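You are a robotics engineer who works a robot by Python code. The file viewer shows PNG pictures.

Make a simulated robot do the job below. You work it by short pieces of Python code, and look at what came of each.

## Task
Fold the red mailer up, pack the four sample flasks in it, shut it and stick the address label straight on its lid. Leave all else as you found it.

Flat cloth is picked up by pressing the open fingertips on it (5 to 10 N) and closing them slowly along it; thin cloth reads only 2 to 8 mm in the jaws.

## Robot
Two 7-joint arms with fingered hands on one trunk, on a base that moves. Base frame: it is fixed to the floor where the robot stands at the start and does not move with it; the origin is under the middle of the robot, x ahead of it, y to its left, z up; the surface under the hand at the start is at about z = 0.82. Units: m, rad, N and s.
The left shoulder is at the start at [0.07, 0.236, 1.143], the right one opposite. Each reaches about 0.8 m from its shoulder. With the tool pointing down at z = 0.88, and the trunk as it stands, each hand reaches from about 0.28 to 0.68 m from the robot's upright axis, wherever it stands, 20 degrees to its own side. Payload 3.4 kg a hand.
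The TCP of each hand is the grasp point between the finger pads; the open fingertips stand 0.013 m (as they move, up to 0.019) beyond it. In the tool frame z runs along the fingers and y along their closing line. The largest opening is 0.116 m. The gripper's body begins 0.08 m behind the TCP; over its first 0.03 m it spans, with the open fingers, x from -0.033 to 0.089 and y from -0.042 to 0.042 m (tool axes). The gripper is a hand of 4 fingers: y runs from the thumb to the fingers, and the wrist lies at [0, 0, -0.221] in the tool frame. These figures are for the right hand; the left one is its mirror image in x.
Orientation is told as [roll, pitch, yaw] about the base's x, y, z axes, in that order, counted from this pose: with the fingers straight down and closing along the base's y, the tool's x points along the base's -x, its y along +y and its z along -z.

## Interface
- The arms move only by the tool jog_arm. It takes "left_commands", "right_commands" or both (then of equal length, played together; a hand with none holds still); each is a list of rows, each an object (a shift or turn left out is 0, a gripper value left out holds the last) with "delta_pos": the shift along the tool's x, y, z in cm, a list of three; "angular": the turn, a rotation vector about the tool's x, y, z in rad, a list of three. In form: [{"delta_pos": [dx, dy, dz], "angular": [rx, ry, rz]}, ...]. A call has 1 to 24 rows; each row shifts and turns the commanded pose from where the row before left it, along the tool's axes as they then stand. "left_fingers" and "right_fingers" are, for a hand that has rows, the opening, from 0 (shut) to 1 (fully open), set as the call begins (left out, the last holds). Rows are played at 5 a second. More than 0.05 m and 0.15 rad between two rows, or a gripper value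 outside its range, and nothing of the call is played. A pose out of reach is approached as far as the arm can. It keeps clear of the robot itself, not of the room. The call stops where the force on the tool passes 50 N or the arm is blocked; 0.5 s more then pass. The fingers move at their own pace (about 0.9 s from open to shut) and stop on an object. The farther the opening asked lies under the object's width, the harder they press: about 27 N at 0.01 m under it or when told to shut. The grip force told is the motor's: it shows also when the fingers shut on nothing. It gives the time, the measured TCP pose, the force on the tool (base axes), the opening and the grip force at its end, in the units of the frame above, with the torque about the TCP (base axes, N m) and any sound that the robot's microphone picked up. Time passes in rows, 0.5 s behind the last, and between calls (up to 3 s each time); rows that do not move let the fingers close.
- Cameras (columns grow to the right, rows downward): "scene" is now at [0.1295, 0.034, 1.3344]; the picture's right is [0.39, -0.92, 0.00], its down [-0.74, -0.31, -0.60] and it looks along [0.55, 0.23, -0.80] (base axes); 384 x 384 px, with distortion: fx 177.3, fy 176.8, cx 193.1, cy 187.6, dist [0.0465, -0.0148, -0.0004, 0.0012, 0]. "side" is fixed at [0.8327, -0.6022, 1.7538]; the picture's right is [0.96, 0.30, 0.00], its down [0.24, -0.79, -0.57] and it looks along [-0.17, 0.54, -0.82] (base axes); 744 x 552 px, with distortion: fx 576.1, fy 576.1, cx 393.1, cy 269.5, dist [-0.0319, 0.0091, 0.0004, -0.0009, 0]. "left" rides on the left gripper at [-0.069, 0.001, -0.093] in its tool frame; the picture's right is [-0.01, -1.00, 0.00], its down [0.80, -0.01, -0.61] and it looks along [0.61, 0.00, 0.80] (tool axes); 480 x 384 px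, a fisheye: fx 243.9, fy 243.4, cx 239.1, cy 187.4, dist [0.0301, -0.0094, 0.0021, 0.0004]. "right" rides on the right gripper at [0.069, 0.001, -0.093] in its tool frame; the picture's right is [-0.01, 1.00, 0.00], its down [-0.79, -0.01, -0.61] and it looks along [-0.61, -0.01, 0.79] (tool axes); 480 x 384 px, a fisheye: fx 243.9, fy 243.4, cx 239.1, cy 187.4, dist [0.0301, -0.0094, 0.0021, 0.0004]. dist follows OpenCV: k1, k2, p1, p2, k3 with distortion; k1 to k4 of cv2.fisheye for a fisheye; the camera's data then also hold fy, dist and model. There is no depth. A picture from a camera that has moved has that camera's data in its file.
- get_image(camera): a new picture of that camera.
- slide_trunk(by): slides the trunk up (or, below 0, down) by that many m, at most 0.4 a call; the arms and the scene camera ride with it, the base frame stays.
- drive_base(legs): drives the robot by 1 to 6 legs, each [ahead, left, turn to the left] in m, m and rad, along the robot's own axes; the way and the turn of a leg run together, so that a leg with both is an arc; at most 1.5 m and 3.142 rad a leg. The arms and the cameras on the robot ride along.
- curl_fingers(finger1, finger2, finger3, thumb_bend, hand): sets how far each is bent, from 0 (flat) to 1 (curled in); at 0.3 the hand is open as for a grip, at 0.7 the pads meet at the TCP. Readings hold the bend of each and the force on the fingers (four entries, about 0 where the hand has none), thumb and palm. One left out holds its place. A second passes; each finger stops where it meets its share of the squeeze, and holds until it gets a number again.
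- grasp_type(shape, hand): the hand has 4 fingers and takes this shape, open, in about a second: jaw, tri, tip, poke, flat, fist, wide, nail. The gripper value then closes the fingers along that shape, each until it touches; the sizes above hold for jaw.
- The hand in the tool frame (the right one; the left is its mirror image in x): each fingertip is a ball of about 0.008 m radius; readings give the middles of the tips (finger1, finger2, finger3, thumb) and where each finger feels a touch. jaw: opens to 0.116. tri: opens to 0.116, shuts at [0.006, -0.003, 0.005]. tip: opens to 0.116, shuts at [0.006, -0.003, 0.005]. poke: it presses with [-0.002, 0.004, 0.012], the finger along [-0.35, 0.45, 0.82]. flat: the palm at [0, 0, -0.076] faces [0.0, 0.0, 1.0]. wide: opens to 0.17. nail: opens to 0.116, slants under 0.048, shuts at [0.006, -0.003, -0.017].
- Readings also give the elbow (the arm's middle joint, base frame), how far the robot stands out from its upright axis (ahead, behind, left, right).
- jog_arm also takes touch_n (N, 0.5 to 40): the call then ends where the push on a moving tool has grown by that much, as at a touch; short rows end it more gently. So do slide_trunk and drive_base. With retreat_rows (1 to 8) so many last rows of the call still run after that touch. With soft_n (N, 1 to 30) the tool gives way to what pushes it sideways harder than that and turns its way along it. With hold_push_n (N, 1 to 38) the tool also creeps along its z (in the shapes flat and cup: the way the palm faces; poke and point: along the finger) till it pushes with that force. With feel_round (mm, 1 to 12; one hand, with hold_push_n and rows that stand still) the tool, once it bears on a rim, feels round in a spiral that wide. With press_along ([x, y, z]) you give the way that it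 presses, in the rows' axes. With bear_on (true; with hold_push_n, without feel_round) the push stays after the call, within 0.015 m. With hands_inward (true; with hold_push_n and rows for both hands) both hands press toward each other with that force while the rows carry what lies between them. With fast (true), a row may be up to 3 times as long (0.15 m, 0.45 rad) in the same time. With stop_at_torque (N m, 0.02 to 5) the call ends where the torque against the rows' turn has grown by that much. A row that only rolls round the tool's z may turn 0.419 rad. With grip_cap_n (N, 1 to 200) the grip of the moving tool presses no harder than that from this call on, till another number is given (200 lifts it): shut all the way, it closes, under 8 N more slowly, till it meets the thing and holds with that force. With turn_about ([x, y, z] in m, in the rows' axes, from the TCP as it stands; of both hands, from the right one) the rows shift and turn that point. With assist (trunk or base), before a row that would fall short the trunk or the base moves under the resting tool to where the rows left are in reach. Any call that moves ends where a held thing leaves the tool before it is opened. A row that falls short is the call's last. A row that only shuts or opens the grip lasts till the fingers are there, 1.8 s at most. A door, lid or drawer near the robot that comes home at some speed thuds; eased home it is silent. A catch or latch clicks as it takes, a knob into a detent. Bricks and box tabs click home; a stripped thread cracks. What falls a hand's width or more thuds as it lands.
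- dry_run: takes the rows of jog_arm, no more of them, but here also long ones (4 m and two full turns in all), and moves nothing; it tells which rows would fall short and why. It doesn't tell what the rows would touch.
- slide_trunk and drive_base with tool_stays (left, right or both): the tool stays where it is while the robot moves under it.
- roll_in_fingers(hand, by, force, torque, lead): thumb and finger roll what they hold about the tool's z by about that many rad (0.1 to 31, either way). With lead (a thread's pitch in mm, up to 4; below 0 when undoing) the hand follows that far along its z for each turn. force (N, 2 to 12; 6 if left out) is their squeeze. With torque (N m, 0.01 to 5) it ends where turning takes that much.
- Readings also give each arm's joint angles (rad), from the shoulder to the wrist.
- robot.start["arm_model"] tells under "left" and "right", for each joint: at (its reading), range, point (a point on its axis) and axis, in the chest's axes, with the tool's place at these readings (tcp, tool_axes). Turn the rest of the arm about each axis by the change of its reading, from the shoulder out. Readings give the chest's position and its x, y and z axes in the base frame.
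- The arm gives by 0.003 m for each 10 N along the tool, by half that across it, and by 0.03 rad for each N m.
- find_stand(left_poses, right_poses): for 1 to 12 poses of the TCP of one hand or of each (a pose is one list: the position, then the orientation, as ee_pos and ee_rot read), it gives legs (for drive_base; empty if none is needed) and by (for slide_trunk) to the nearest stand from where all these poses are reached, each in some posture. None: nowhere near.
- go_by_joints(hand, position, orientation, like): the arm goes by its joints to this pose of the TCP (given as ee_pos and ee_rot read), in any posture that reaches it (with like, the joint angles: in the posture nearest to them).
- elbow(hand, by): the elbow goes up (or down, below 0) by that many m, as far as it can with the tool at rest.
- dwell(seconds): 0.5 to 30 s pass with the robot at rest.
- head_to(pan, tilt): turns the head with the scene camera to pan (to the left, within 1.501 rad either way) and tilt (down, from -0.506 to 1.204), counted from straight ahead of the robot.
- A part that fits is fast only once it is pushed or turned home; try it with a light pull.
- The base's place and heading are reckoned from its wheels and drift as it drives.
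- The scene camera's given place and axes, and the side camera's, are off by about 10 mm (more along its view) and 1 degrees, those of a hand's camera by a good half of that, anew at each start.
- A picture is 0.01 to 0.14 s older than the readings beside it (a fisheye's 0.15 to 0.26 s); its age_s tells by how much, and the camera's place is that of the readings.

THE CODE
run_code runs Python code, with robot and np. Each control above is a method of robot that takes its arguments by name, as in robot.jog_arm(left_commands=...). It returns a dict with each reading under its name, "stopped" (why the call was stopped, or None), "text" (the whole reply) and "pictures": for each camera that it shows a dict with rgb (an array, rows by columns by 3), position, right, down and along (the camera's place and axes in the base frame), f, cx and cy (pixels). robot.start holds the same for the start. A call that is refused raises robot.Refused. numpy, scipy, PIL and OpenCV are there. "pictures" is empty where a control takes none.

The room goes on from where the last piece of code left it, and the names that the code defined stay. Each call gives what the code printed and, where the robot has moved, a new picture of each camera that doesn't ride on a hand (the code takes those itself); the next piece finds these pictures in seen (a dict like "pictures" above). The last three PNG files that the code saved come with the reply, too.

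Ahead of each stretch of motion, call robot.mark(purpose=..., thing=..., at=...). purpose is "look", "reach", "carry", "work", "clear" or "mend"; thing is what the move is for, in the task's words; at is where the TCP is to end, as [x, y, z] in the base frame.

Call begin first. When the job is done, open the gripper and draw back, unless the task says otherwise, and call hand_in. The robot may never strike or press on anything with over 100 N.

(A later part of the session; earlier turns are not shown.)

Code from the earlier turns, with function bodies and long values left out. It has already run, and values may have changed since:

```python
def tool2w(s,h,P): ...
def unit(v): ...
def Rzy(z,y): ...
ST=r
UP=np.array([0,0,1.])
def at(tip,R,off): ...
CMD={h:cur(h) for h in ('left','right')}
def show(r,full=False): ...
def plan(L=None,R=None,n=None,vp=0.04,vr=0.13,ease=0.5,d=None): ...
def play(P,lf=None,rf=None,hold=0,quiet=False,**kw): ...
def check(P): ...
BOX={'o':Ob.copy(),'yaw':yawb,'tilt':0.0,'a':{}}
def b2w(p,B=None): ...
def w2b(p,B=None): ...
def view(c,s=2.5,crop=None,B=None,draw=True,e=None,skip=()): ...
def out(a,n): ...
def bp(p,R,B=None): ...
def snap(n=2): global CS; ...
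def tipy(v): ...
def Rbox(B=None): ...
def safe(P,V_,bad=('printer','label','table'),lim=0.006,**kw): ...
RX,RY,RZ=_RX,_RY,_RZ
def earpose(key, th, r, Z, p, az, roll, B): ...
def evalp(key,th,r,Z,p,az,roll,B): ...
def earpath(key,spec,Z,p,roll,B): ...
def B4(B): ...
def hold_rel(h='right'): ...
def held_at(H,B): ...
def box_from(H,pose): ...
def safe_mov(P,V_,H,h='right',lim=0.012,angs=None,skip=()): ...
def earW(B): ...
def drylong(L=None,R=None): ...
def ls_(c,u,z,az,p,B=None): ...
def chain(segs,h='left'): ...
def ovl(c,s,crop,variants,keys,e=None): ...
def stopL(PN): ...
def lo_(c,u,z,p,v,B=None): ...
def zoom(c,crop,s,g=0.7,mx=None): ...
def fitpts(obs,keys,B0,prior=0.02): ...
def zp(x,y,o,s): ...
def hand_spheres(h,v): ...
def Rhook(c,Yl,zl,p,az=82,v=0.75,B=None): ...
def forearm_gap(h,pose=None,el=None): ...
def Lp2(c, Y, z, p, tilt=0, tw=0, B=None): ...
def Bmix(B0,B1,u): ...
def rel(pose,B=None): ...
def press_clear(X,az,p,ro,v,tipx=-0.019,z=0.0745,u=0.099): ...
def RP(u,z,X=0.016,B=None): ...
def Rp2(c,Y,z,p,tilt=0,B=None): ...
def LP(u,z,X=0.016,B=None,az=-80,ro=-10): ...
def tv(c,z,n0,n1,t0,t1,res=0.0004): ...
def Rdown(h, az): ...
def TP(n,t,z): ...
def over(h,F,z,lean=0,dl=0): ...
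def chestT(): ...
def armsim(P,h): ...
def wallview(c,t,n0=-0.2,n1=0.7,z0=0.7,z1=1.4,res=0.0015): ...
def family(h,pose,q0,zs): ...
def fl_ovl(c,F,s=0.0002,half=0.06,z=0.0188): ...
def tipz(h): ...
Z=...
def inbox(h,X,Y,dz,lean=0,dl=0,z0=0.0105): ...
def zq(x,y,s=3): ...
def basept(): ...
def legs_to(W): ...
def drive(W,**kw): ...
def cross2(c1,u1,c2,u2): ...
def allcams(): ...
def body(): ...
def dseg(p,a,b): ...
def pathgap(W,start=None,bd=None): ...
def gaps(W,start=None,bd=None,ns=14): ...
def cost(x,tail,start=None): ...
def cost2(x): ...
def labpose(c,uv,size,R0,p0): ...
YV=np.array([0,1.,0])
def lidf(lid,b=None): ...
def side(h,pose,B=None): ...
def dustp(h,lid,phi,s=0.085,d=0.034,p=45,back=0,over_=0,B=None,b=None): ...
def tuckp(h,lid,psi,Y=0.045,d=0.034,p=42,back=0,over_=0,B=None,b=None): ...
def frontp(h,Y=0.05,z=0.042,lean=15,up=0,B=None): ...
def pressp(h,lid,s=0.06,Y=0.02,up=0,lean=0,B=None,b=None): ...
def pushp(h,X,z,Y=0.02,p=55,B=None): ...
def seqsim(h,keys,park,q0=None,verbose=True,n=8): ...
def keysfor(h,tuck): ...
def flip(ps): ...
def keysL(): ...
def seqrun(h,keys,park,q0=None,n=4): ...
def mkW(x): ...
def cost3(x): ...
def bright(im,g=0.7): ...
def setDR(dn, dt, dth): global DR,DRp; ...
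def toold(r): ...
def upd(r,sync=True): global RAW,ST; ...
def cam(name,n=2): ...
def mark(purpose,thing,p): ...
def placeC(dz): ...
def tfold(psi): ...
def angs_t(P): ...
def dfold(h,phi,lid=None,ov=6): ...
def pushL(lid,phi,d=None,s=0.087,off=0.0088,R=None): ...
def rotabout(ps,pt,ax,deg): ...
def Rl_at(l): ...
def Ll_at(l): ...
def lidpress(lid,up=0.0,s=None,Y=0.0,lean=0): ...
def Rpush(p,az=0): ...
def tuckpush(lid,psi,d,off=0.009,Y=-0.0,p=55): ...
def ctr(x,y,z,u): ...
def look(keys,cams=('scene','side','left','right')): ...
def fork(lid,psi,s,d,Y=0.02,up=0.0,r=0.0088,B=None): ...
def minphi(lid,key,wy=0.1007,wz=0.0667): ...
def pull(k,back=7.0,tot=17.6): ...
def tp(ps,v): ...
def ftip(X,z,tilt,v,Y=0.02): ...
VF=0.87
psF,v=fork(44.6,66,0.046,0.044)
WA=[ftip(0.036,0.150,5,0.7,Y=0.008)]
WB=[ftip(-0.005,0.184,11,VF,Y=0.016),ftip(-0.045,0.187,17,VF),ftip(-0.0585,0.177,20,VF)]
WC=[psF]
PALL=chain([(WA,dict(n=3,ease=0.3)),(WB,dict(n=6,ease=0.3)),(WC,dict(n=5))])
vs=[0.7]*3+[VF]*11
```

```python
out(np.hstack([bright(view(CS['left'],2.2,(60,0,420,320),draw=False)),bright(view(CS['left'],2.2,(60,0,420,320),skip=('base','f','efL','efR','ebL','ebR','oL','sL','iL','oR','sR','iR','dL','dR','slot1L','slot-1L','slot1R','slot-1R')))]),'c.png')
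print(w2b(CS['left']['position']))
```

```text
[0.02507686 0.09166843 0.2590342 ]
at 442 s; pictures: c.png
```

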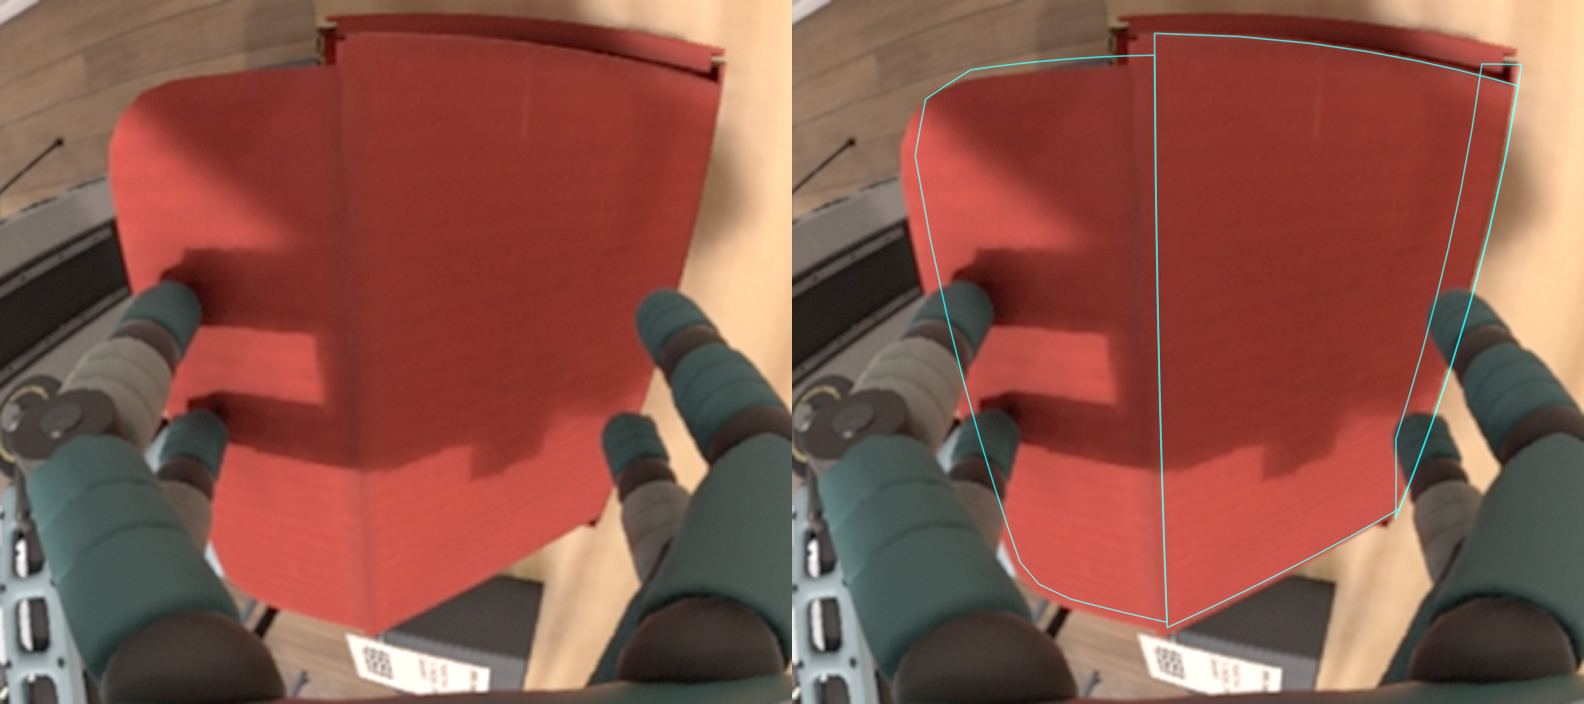

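```python
LL=0.131
def fork(lid,psi,s,d,Y=0.02,up=0.0,r=0.0088,B=None):
    Hg,es,en=lidf(lid); f=np.radians(psi); et=np.cos(f)*es+np.sin(f)*en; nn=-np.sin(f)*es+np.cos(f)*en
    C2=Hg+s*es-r*en; C1=Hg+LL*es+d*et-r*nn; y=unit(C1-C2); z=np.array([-y[2],0,y[0]]); z=z if z[2]<0 else -z
    v=(np.linalg.norm(C1-C2)/2-0.0073)/0.058
    return bp(*at((C1+C2)/2+Y*YV-up*z,Rzy(z,y),[0,0,0.005]),B),v
from scipy.optimize import brentq
s0=brentq(lambda s:fork(44.3,66,s,0.041)[1]-VF,0.03,0.07); psF,v=fork(44.3,66,s0,0.041); print(s0,v,tp(psF,VF-0.012))
ps1=ftip(-0.0605,0.169,22,VF)
P=plan(L=[ps1,psF],n=6)
if check(P):
    mark('work','lid and tuck flap of the red mailer',psF[0])
    r=play(P,hold=2,touch_n=7); BOX['a']['tuck']=66; look(['lid','tuck'])
```

```text
0.0483672655464174 0.8699999999999991 [[-59.9, 20.0, 159.2], [43.4, 20.0, 107.4]]
6 rows: every row is in reach
t: 444.5
left_ee_pos: [0.5055, 0.2972, 0.9582]
left_ee_rot: [0.464, -0.002, 1.589]
left_wrist_force: [0.5, 0.4, 2.4]
left_mean force: [0.06, 0.34, 2.27]
left_finger_gap: 0.1025
left_grasp_force: 0.1
left_finger forces: [1.1, 0.9, 0.0, 0.1, 0.0, 0.0]
left_touch: [[-0.0187, 0.0543, 0.0105], [0.019, 0.0543, 0.0098], -, -]
left_joint angles: [1.792, 0.262, -1.899, 1.08, -0.972, 1.808, 0.675]
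left_elbow: [0.343, 0.4537, 1.19]
right_ee_pos: [0.4953, 0.1766, 0.9291]
right_ee_rot: [0.089, -1.506, -0.076]
right_wrist_force: [-1.9, 1.4, 1.6]
right_mean force: [-1.92, 0.67, 1.31]
right_finger_gap: 0.0
right_grasp_force: 27.4
right_finger forces: [25.1, 27.3, 25.6, 0.1, 26.5, 0.0]
right_touch: [[0.0188, 0.0024, 0.0043], [-0.019, 0.0029, 0.0038], [-0.0186, -0.0001, 0.0039], [0.0188, 0.0005, 0.0033]]
right_joint angles: [1.761, -0.176, -2.365, 2.037, 0.424, -2.018, 1.005]
right_elbow: [0.3946, 0.0101, 1.1708]
left joints allow a turn about the tool's z of: [3.665, -2.618]
left off plan mm [ 1.4  0.2 -1.4] deg 0.3
box n,t [0.5194 0.2375] dz 0.0005 yaw rel -5.0 tilt 0.0 roll 0.0 {'f': 87.5, 'efL': 90.0, 'efR': 90.0, 'b': 87.4, 'lid': 44.5, 'ebR': 90.0, 'tuck': 56.5, 'oR': 90.0, 'sR': 90.0, 'iR': 180.0, 'dL': 85.0, 'oL': 90.0, 'ebL': 90.0, 'sL': 90.0, 'iL': 180.0, 'dR': 90.0}
{'scene': 115, 'side': 67, 'left': 96, 'right': 7} rms 1.39
left tips [[-60.5, 38.6, 158.9], [-59.2, 0.6, 159.1], [44.9, 0.9, 105.9], [44.5, 38.7, 105.9]] F [0.1 0.3 2.3] [0.34, 0.35, 0.35, 0.35]
right tips [[-13.7, -91.9, 88.1], [-12.3, -91.7, 125.9], [-10.8, -104.4, 126.1], [-13.3, -105.4, 88.0]] F [-1.9  0.7  1.3] [0.7, 0.7, 0.72, 0.7]
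at 444 s; pictures: scene, side, b.png, a.png
```

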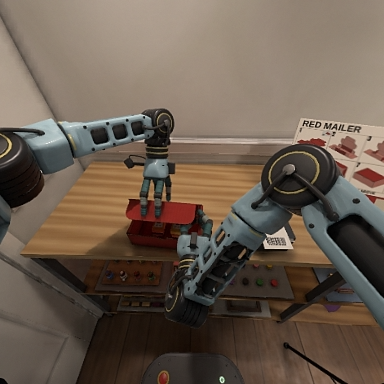

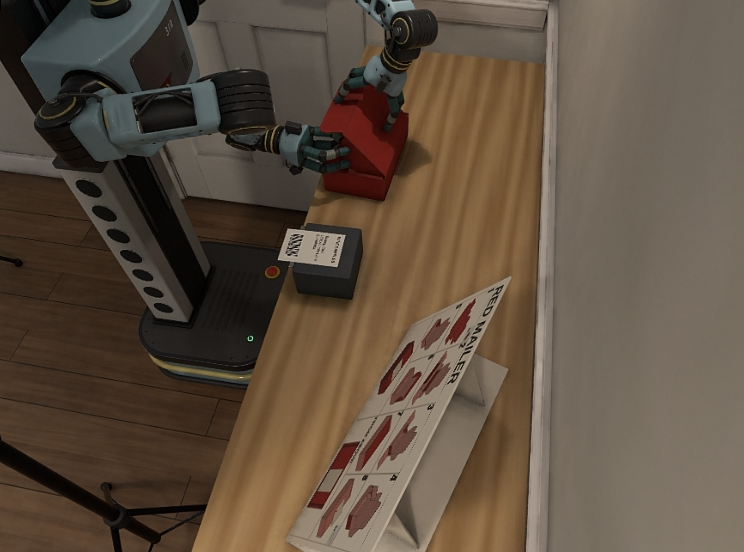

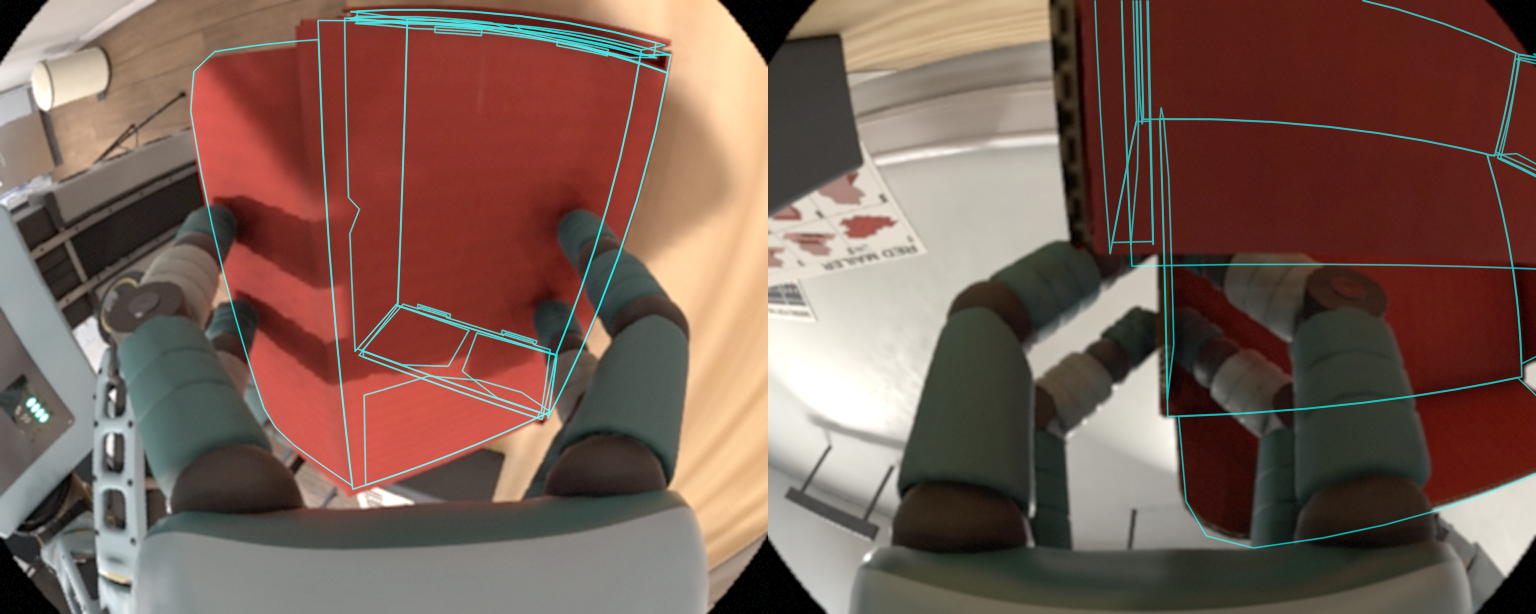

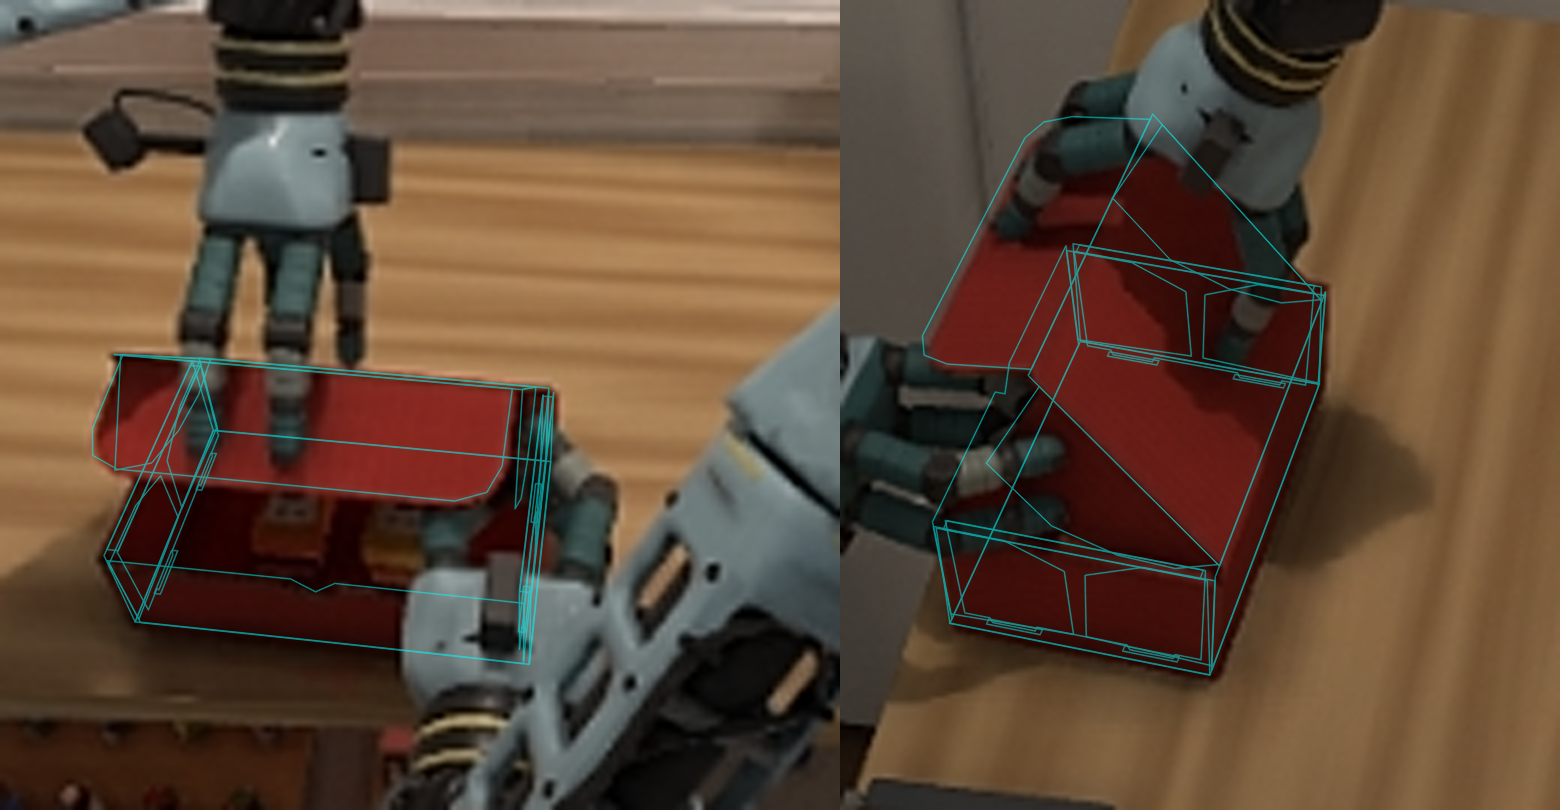

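```python
BOX['a'].update(lid=45.5,tuck=62,dR=86)
c2=CMD['right']; print(w2b(c2[0]),(c2[1].T@Rbox()).round(2))
zb=c2[1][:,2]; Yw=Rbox()@YV
W1=[(c2[0]-0.036*zb,c2[1])]
e1=W1[0]
W2=[(e1[0]-0.004*zb-0.04*Yw,RZ(6)@e1[1]),(e1[0]-0.006*zb-0.10*Yw+0.01*UP,RZ(15)@e1[1])]
P=chain([(W1,dict(n=3,ease=0.3)),(W2,dict(n=5,ease=0.4))],'right'); check(P)
for o in armsim(P,'right'): print(o)
for vv in (0.15,0.22):
    print(safe(P,{'left':VF,'right':vv},show=0.01))
```

```text
[-0.01518739 -0.10101909  0.10865112] [[-0.06  0.01 -1.  ]
 [ 0.    1.    0.01]
 [ 1.   -0.   -0.06]]
8 rows: right hand would fall short: row 6, 7, 8 (row 6: joint 3, 6 at its end (1 is at the shoulder); short by 0.008 m and 0.017 rad; the last pose is in reach with the trunk moved by 0.05 m; with assist the robot looks for a place from which the rows are in reach)
(array([ 1.82, -0.24, -2.38,  2.05,  0.52, -2.01,  1.08]), np.float64(0.0005), array([ 0.372, -0.   ,  1.182]))
(array([ 1.87, -0.32, -2.39,  2.08,  0.63, -2.01,  1.17]), np.float64(0.0001), array([0.362, 0.019, 1.193]))
(array([ 1.9 , -0.38, -2.39,  2.09,  0.7 , -2.01,  1.22]), np.float64(0.0), array([0.353, 0.034, 1.199]))
(array([ 1.93, -0.35, -2.43,  2.18,  0.66, -2.01,  1.27]), np.float64(0.0), array([0.355, 0.027, 1.206]))
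(array([ 1.96, -0.33, -2.5 ,  2.28,  0.59, -2.01,  1.34]), np.float64(0.0), array([0.356, 0.02 , 1.213]))
(array([ 1.99, -0.3 , -2.57,  2.38,  0.49, -2.01,  1.41]), np.float64(0.0153), array([0.357, 0.011, 1.221]))
(array([ 2.02, -0.26, -2.57,  2.47,  0.37, -2.01,  1.44]), np.float64(0.0741), array([0.359, 0.   , 1.229]))
(array([ 2.02, -0.16, -2.57,  2.51,  0.2 , -2.01,  1.39]), np.float64(0.1172), array([ 0.366, -0.026,  1.231]))
{'r tuck:f+oprox': (0.0, 0), 'r tuck:f+omid': (0.0009, 2), 'r dR:f+ctip': (0.0033, 3), 'r dR:f-ctip': (0.0085, 1), 'r dR:f+omid': (0.01, 0), 'r dR:f+otip': (0.0042, 0), 'hands': (0.0434, 0, 'f+otip', 'f+omid'), 'r dR:f+cmid': (0.0093, 3)}
True
{'r tuck:f+oprox': (0.0001, 0), 'r tuck:f+omid': (0.0008, 2), 'r dR:f+otip': (0.0083, 0), 'hands': (0.0417, 0, 'f+otip', 'f+omid'), 'r dR:f+ctip': (0.0041, 3)}
True
at 444 s; pictures: scene, side
```

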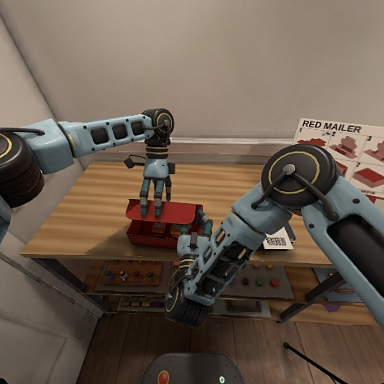

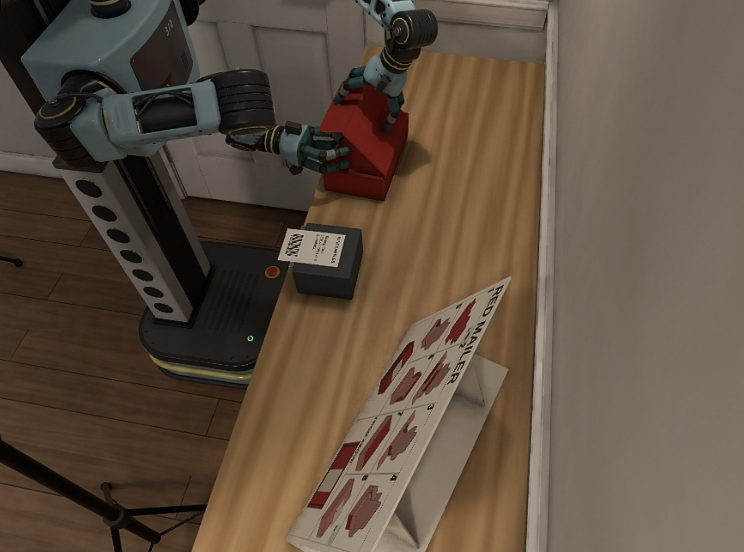

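```python
def rpose(X,Y,z,yaw,pitch):
    R=Rbox()@RZ(yaw)@RY(pitch)@Rbox().T@c2[1]
    return b2w([X,Y,z]),R
print((rpose(0,0,0,0,20)[1].T@Rbox()).round(2)[2])
for a1,a2,p2,a3,p3 in [(5,20,0,30,20),(10,30,5,35,25),(15,35,5,40,25),(10,25,10,25,35),(0,10,10,10,35)]:
    W=[rpose(-0.05,-0.103,0.105,a1,0),rpose(-0.054,-0.14,0.107,a2,p2),rpose(-0.05,-0.19,0.125,a3,p3)]
    P=chain([(W[:1],dict(n=3,ease=0.3)),(W[1:],dict(n=7,ease=0.4))],'right'); print((a1,a2,p2,a3,p3)); check(P)
    print([o[0].tolist() for o in armsim(P,'right')[2::3]], max(o[1] for o in armsim(P,'right')))
    safe(P,{'left':VF,'right':0.2},show=0.006)
```

```text
[ 0.92 -0.   -0.4 ]
(5, 20, 0, 30, 20)
10 rows: right hand would fall short: row 8, 9, 10 (row 8: joint 3, 4 at its end (1 is at the shoulder); short by 0.012 m and 0.087 rad; the last pose is in reach with the trunk moved by 0.1 m; with assist the robot looks for a place from which the rows are in reach)
[[1.87, -0.32, -2.43, 2.14, 0.55, -2.01, 1.2], [1.86, -0.03, -2.57, 2.39, -0.01, -1.98, 1.08], [1.97, 0.76, -2.57, 2.51, -0.25, -1.35, 0.54]] 0.1337
{'r tuck:f+oprox': (0.002, 0), 'hands': (0.0443, 0, 'f+otip', 'f+omid'), 'r tuck:f+omid': (0.0046, 1)}
(10, 30, 5, 35, 25)
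10 rows: right hand would fall short: row 8, 9, 10 (row 8: joint 3, 4 at its end (1 is at the shoulder); short by 0.017 m and 0.122 rad; the last pose is in reach with the trunk moved by 0.1 m; with assist the robot looks for a place from which the rows are in reach)
[[1.84, -0.24, -2.45, 2.2, 0.38, -2.01, 1.13], [1.84, 0.19, -2.57, 2.44, -0.23, -1.79, 0.88], [2.04, 0.9, -2.57, 2.51, -0.19, -1.09, 0.41]] 0.1333
{'r tuck:f+oprox': (0.0021, 0), 'hands': (0.0451, 0, 'f+otip', 'f+omid'), 'r tuck:f+omid': (0.0045, 1)}
(15, 35, 5, 40, 25)
10 rows: right hand would fall short: row 8, 9, 10 (row 8: joint 3, 4 at its end (1 is at the shoulder); short by 0.017 m and 0.122 rad; the last pose is in reach with the trunk moved by 0.1 m; with assist the robot looks for a place from which the rows are in reach)
[[1.84, -0.18, -2.49, 2.24, 0.23, -1.98, 1.09], [1.77, 0.4, -2.57, 2.45, -0.45, -1.63, 0.72], [2.03, 1.04, -2.57, 2.51, -0.24, -0.91, 0.3]] 0.1159
{'r tuck:f+oprox': (0.0018, 0), 'hands': (0.0459, 0, 'f+otip', 'f+omid'), 'r tuck:f+omid': (0.0049, 1)}
(10, 25, 10, 25, 35)
10 rows: right hand would fall short: row 7, 8, 9, 10 (row 7: joint 3, 4 at its end (1 is at the shoulder); short by 0.012 m and 0.087 rad; the last pose is in reach with the trunk moved by 0.1 m; with assist the robot looks for a place from which the rows are in reach)
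[[1.84, -0.24, -2.45, 2.2, 0.38, -2.01, 1.13], [1.98, 0.12, -2.57, 2.49, -0.03, -1.71, 1.0], [2.35, 0.52, -2.57, 2.51, 0.29, -1.12, 0.72]] 0.1077
{'r tuck:f+oprox': (0.0021, 0), 'hands': (0.0451, 0, 'f+otip', 'f+omid'), 'r tuck:f+omid': (0.0045, 1)}
(0, 10, 10, 10, 35)
10 rows: right hand would fall short: row 8, 9, 10 (row 8: joint 4 at its end (1 is at the shoulder); short by 0.011 m and 0.087 rad; the last pose is in reach with the trunk moved by 0.1 m; with assist the robot looks for a place from which the rows are in reach)
[[1.89, -0.38, -2.41, 2.08, 0.69, -2.01, 1.23], [2.09, -0.16, -2.45, 2.42, 0.53, -1.76, 1.25], [2.38, 0.2, -2.43, 2.51, 0.66, -1.27, 1.0]] 0.0546
{'r tuck:f+oprox': (0.0017, 0), 'hands': (0.0437, 0, 'f+otip', 'f+omid'), 'r tuck:f+omid': (0.0052, 1), 'r dR:f+otip': (0.0055, 3)}
at 444 s; pictures: scene, side
```

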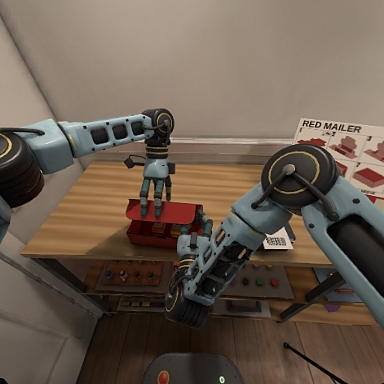

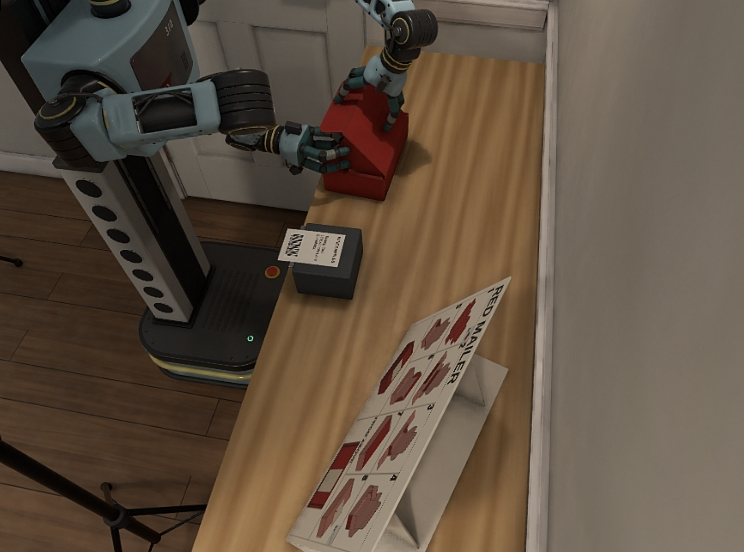

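```python
for W in [[rpose(-0.05,-0.103,0.105,10,0),rpose(-0.05,-0.135,0.104,22,0),rpose(-0.03,-0.16,0.10,30,0)],
          [rpose(-0.049,-0.103,0.105,12,0),rpose(-0.046,-0.135,0.103,25,0),rpose(-0.02,-0.165,0.10,35,3)],
          [rpose(-0.049,-0.103,0.105,15,0),rpose(-0.046,-0.135,0.103,30,0),rpose(-0.02,-0.16,0.10,42,3)]]:
    P=chain([(W[:1],dict(n=3,ease=0.3)),(W[1:],dict(n=5,ease=0.4))],'right'); check(P)
    print([o[0].tolist() for o in armsim(P,'right')[1::2]], max(o[1] for o in armsim(P,'right')))
    safe(P,{'left':VF,'right':0.2},show=0.009)
```

```text
8 rows: every row is in reach
[[1.82, -0.21, -2.42, 2.15, 0.39, -2.01, 1.09], [1.87, -0.22, -2.5, 2.25, 0.32, -1.99, 1.17], [1.77, 0.12, -2.57, 2.37, -0.21, -1.92, 0.91], [1.67, 0.6, -2.57, 2.38, -0.67, -1.54, 0.67]] 0.0101
{'r tuck:f+oprox': (0.0021, 0), 'r tuck:f+omid': (0.0045, 1), 'r dR:f+otip': (0.0069, 0), 'hands': (0.0451, 0, 'f+otip', 'f+omid')}
8 rows: every row is in reach
[[1.8, -0.17, -2.42, 2.16, 0.33, -2.01, 1.05], [1.85, -0.16, -2.52, 2.27, 0.21, -1.98, 1.11], [1.72, 0.32, -2.57, 2.38, -0.42, -1.78, 0.77], [1.72, 0.76, -2.57, 2.39, -0.73, -1.29, 0.66]] 0.0063
{'r tuck:f+oprox': (0.002, 0), 'r tuck:f+omid': (0.0046, 1), 'r dR:f+otip': (0.0069, 0), 'hands': (0.0454, 0, 'f+otip', 'f+omid')}
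8 rows: every row is in reach
[[1.82, -0.17, -2.44, 2.19, 0.3, -1.99, 1.06], [1.88, -0.16, -2.56, 2.3, 0.14, -1.94, 1.14], [1.69, 0.48, -2.57, 2.39, -0.6, -1.6, 0.69], [1.74, 0.86, -2.57, 2.36, -0.87, -1.08, 0.7]] 0.0069
{'r tuck:f+oprox': (0.0019, 0), 'r tuck:f+omid': (0.0047, 1), 'r dR:f+otip': (0.007, 0), 'hands': (0.0459, 0, 'f+otip', 'f+omid')}
at 444 s; pictures: scene, side
```

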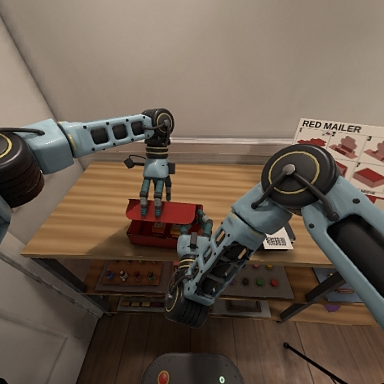

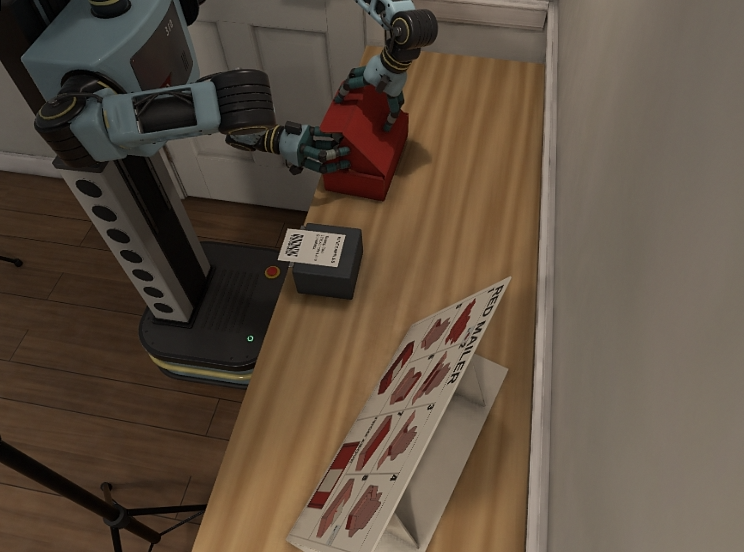

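```python
WX=[rpose(-0.049,-0.103,0.105,12,0),rpose(-0.046,-0.135,0.103,25,0),rpose(-0.02,-0.165,0.10,35,3)]
mark('clear','right dust flap of the red mailer',WX[-1][0])
r=upd(robot.jog_arm(right_commands=Z,right_fingers=0.2),False); show(r); look(['x','y','yaw','lid','tuck'])
```

```text
t: 445.8
left_ee_pos: [0.5056, 0.2971, 0.9582]
left_ee_rot: [0.464, -0.002, 1.591]
left_wrist_force: [-0.1, 0.5, 1.6]
left_mean force: [-0.55, 0.44, 2.07]
left_finger_gap: 0.1024
left_grasp_force: 0.1
left_finger forces: [0.8, 1.4, 0.0, 0.0, 0.0, 0.0]
left_touch: [[-0.019, 0.054, 0.0099], [0.0188, 0.0538, 0.0098], -, -]
left_joint angles: [1.792, 0.262, -1.899, 1.084, -0.972, 1.808, 0.675]
left_elbow: [0.3439, 0.4552, 1.1899]
right_ee_pos: [0.496, 0.1759, 0.9285]
right_ee_rot: [0.118, -1.501, -0.104]
right_wrist_force: [-0.6, -0.6, 0.4]
right_mean force: [-0.66, -0.01, 0.44]
right_finger_gap: 0.0253
right_grasp_force: 0.0
right_finger forces: [0.1, 0.1, 0.0, 0.0, 0.0, 0.0]
right_joint angles: [1.761, -0.175, -2.361, 2.039, 0.424, -2.014, 1.005]
right_elbow: [0.3946, 0.0101, 1.1708]
right joints allow a turn about the tool's z of: [1.92, -0.873]
box n,t [0.5206 0.2362] dz 0.0005 yaw rel -4.8 tilt 0.0 roll 0.0 {'f': 87.5, 'efL': 90.0, 'efR': 90.0, 'b': 87.4, 'lid': 45.3, 'ebR': 90.0, 'tuck': 54.6, 'oR': 90.0, 'sR': 90.0, 'iR': 180.0, 'dL': 85.0, 'oL': 90.0, 'ebL': 90.0, 'sL': 90.0, 'iL': 180.0, 'dR': 86.0}
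{'scene': 112, 'side': 74, 'left': 88, 'right': 7} rms 1.29
left tips [[-60.5, 40.1, 158.5], [-59.8, 1.6, 158.6], [43.8, 1.8, 105.9], [43.5, 39.6, 105.9]] F [-0.5  0.5  2.1] [0.35, 0.35, 0.35, 0.35]
right tips [[-14.3, -79.6, 87.1], [-13.2, -79.0, 124.9], [-12.6, -118.9, 125.2], [-14.1, -119.9, 87.2]] F [-0.7  0.   0.4] [0.62, 0.62, 0.62, 0.61]
at 446 s; pictures: scene, side, b.png, a.png
```

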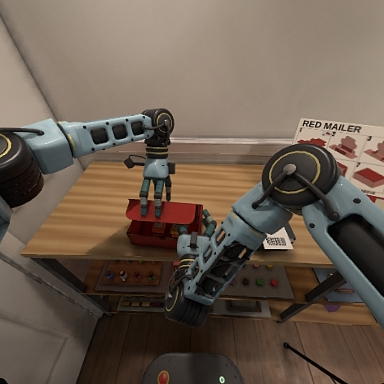

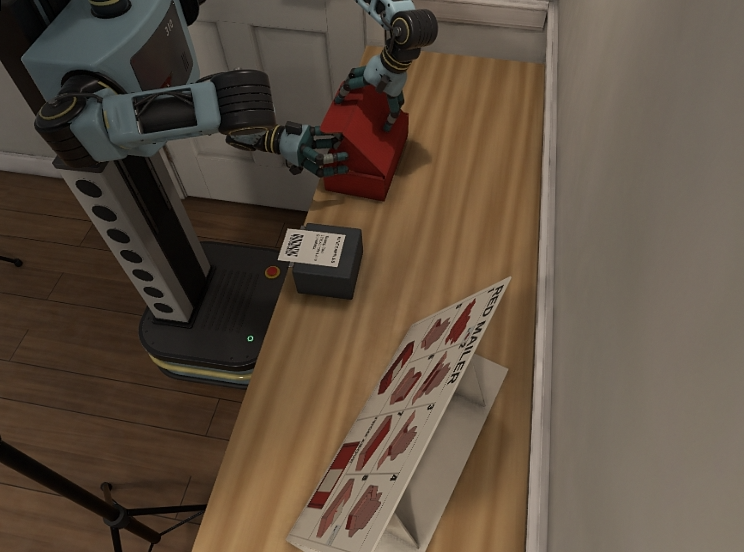

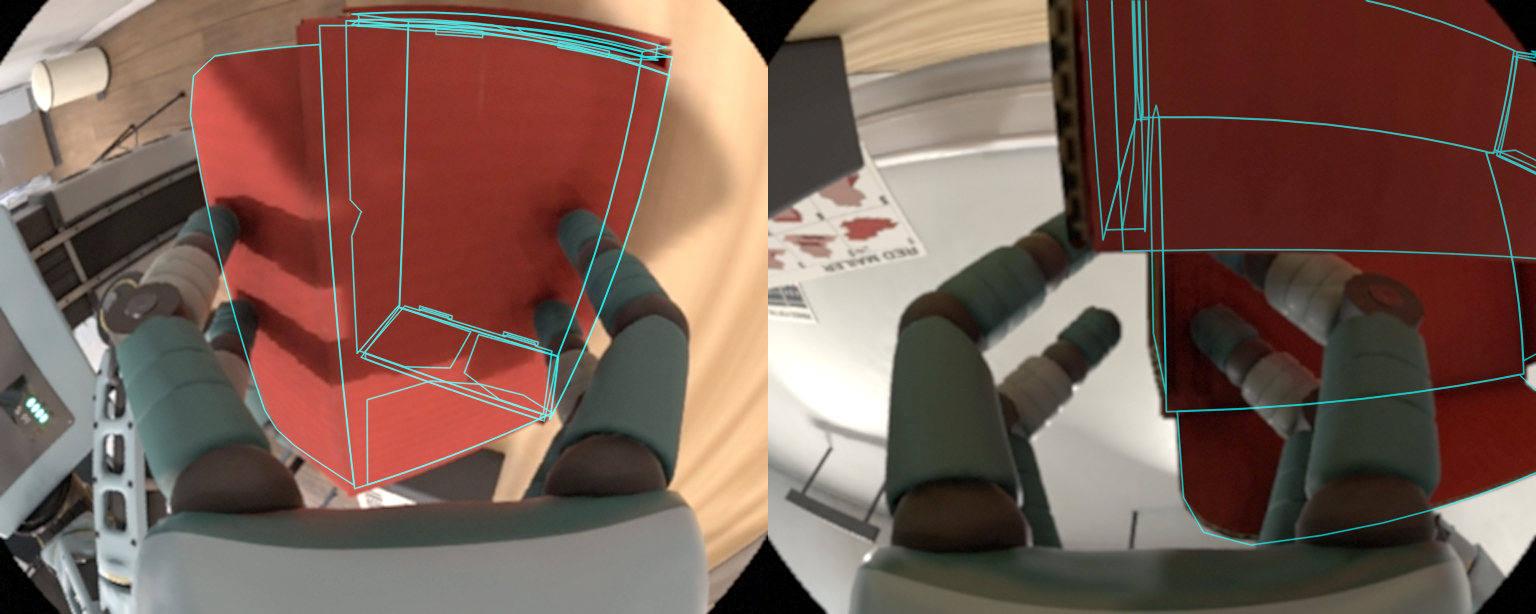

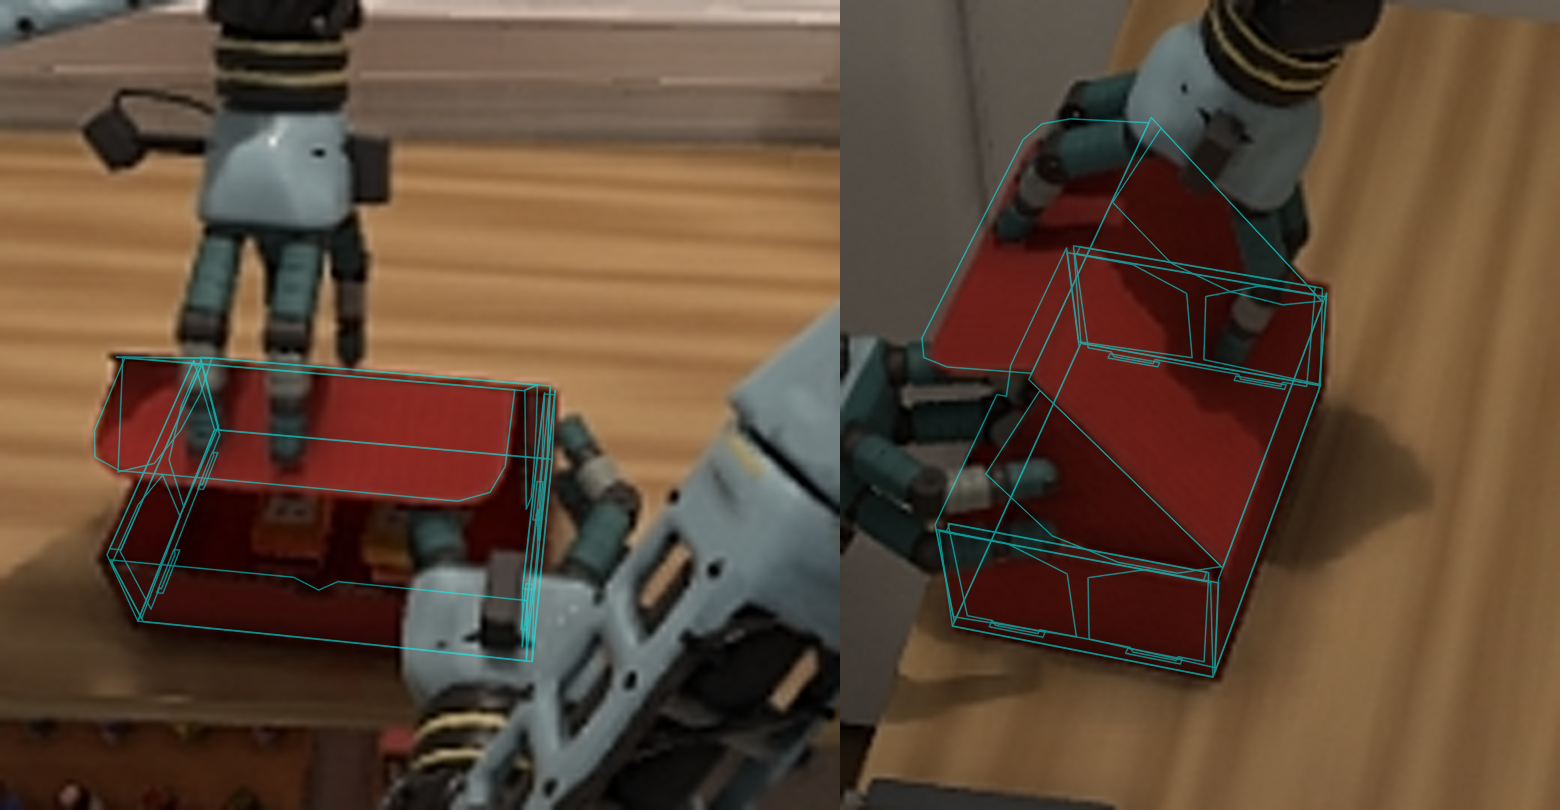

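```python
P=chain([(WX[:1],dict(n=3,ease=0.3)),(WX[1:],dict(n=5,ease=0.4))],'right')
if check(P):
    r=play(P,touch_n=6); print([l for l in r['text'].split('\n') if 'reach' in l or 'short' in l]); look(['x','y','yaw','lid','tuck'])
```

```text
8 rows: every row is in reach
t: 450.6
left_ee_pos: [0.5059, 0.2969, 0.9597]
left_ee_rot: [0.464, -0.004, 1.589]
left_wrist_force: [0.0, 0.7, 2.2]
left_finger_gap: 0.1016
left_grasp_force: 0.1
left_finger forces: [0.7, 1.0, 0.0, 0.0, 0.1, 0.0]
left_touch: [[-0.0191, 0.0541, 0.0109], [0.0192, 0.0541, 0.0095], -, -]
left_joint angles: [1.785, 0.262, -1.902, 1.084, -0.976, 1.799, 0.674]
left_elbow: [0.344, 0.4568, 1.192]
right_ee_pos: [0.4937, 0.112, 0.9187]
right_ee_rot: [0.083, -1.449, 0.541]
right_wrist_force: [-0.1, -0.8, 0.3]
right_finger_gap: 0.0252
right_grasp_force: 0.0
right_finger forces: [0.1, 0.0, 0.0, 0.0, 0.1, 0.0]
right_joint angles: [1.686, 0.773, -2.553, 2.375, -0.756, -1.278, 0.648]
right_elbow: [0.37, -0.2405, 1.1416]
right joints allow a turn about the tool's z of: [2.793, -3.665]
right off plan mm [ 1.2  0.2 -3.1] deg 0.4
[]
box n,t [0.5208 0.2364] dz 0.0005 yaw rel -4.4 tilt 0.0 roll 0.0 {'f': 87.5, 'efL': 90.0, 'efR': 90.0, 'b': 87.4, 'lid': 45.2, 'ebR': 90.0, 'tuck': 58.8, 'oR': 90.0, 'sR': 90.0, 'iR': 180.0, 'dL': 85.0, 'oL': 90.0, 'ebL': 90.0, 'sL': 90.0, 'iL': 180.0, 'dR': 86.0}
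{'scene': 118, 'side': 82, 'left': 82, 'right': 100} rms 1.22
left tips [[-59.2, 39.5, 160.8], [-59.7, 1.5, 160.0], [43.9, 1.1, 107.4], [43.9, 38.9, 107.4]] F [0.  0.7 2.2] [0.35, 0.35, 0.35, 0.35]
right tips [[-31.7, -145.9, 77.2], [-27.9, -144.8, 115.5], [-6.3, -176.2, 115.1], [-8.6, -178.9, 77.3]] F [-0.1 -0.8  0.3] [0.62, 0.62, 0.62, 0.61]
at 451 s; pictures: scene, side, b.png, a.png
```

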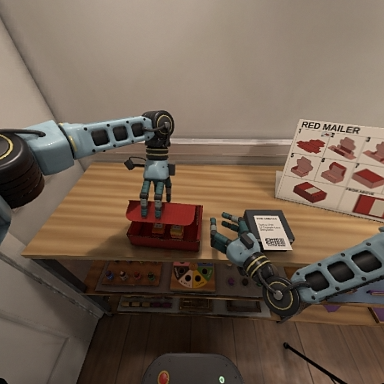

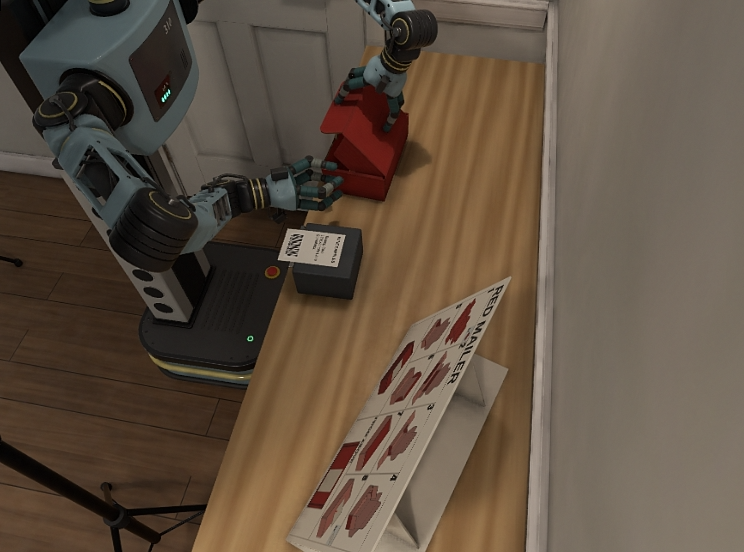

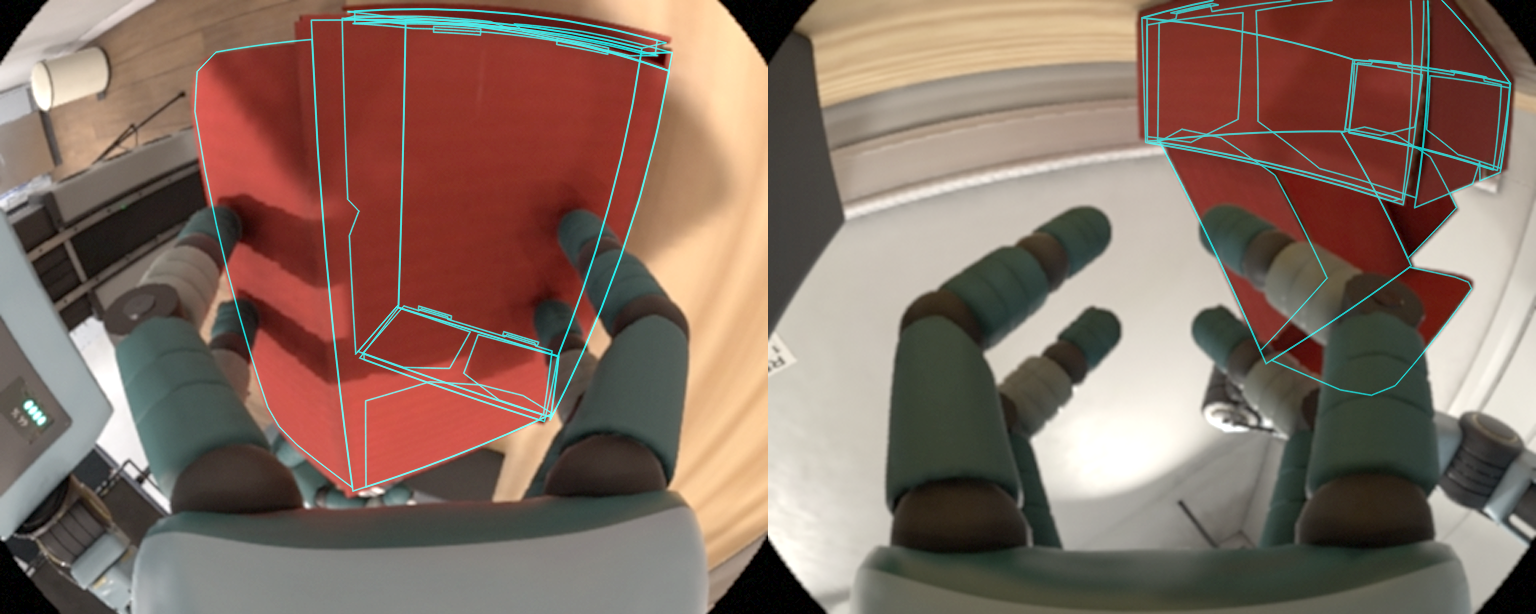

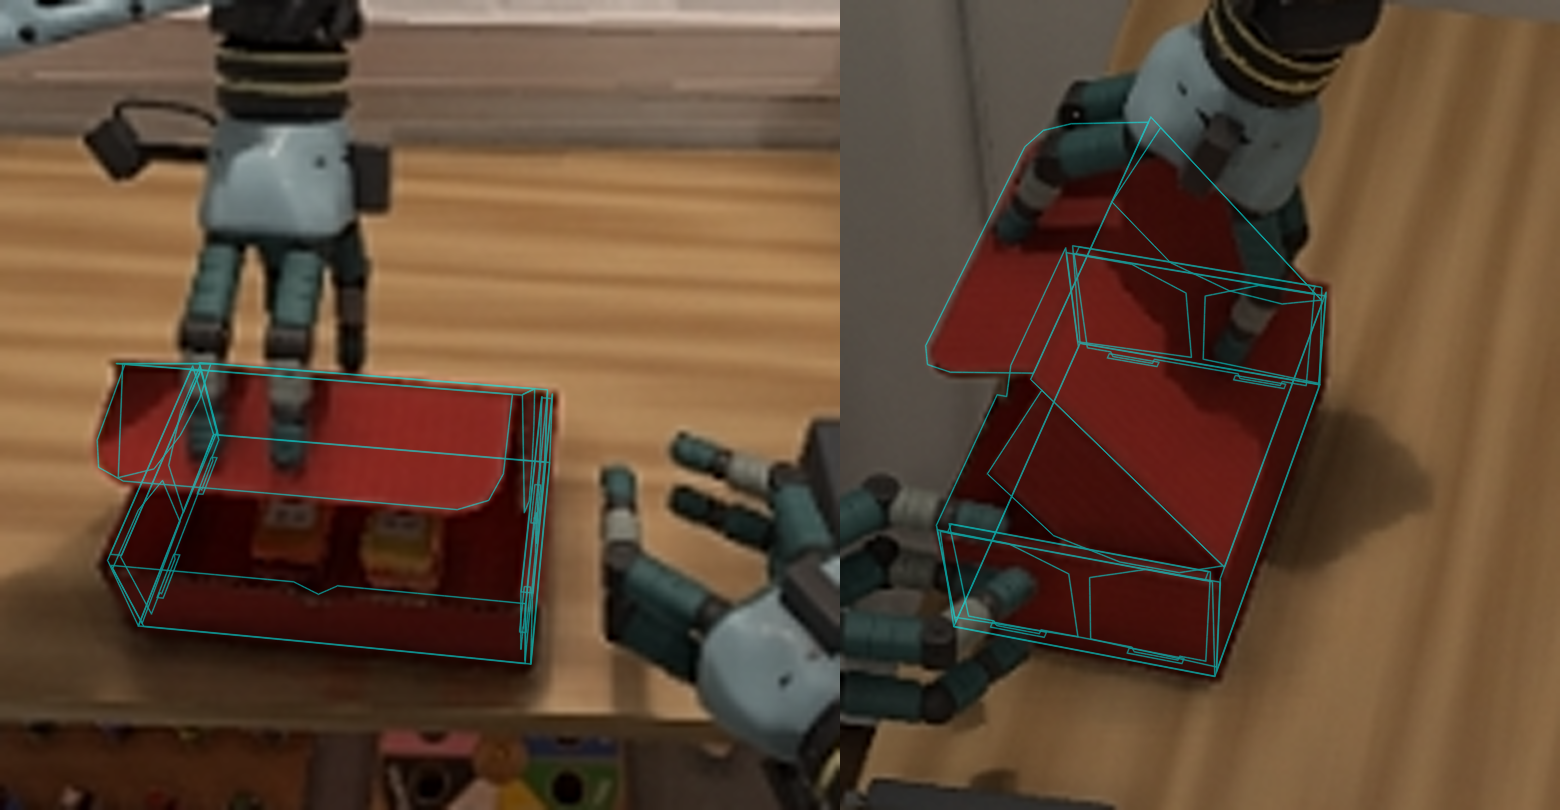

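```python
def state_from_tips():
    t=w2b(tool2w(ST,'left',np.array(ST['left_fingertips']))); return t[:2].mean(0),t[2:].mean(0)
C1,C2=state_from_tips(); print(C1,C2,tp(CMD['left'],VF-0.012))
for lid,psi,s,d in [(45.2,62,0.047,0.040),(45.2,64,0.047,0.040),(46.5,78,0.047,0.0392),(48,91,0.046,0.0385),(50,102,0.045,0.038),(60,102,0.045,0.038),(68,102,0.045,0.038),(72,102,0.045,0.038)]:
    ps,v=fork(lid,psi,s,d); z=ps[1][:,2]@Rbox(); Hg,es,en=lidf(lid); f=np.radians(psi); tip=Hg+LL*es+0.0585*(np.cos(f)*es+np.sin(f)*en)
    print(lid,psi,'v %.3f'%v,'tilt %.1f'%np.degrees(np.arctan2(-z[0],-z[2])),tp(ps,v-0.012),'tuck tip',(tip*1000).round(1))
```

```text
[-0.05944774  0.02054058  0.16041171] [0.04390564 0.0200082  0.10740246] [[-61.1, 21.6, 159.2], [42.2, 20.5, 107.4]]
45.2 62 v 0.888 tilt 27.5 [[-60.6, 20.0, 160.4], [43.7, 20.0, 106.0]] tuck tip [-76.3   0.  147.2]
45.2 64 v 0.881 tilt 26.9 [[-60.5, 20.0, 158.9], [43.7, 20.0, 106.0]] tuck tip [-75.7   0.  145.2]
46.5 78 v 0.827 tilt 21.9 [[-59.8, 20.0, 146.7], [42.7, 20.0, 105.4]] tuck tip [-71.5   0.  129. ]
48 91 v 0.775 tilt 17.6 [[-57.2, 20.0, 135.7], [42.4, 20.0, 104.0]] tuck tip [-64.6   0.  115.1]
50 102 v 0.728 tilt 13.8 [[-54.4, 20.0, 125.9], [41.8, 20.0, 102.4]] tuck tip [-57.2   0.  103.8]
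60 102 v 0.728 tilt 3.8 [[-63.0, 20.0, 103.6], [35.8, 20.0, 97.1]] tuck tip [-62.    0.   81.3]
68 102 v 0.728 tilt -4.2 [[-67.0, 20.0, 84.9], [31.7, 20.0, 92.2]] tuck tip [-62.9   0.   62.9]
72 102 v 0.728 tilt -8.2 [[-68.0, 20.0, 75.3], [30.0, 20.0, 89.5]] tuck tip [-62.4   0.   53.8]
at 451 s; pictures: none, as the robot has not moved
```

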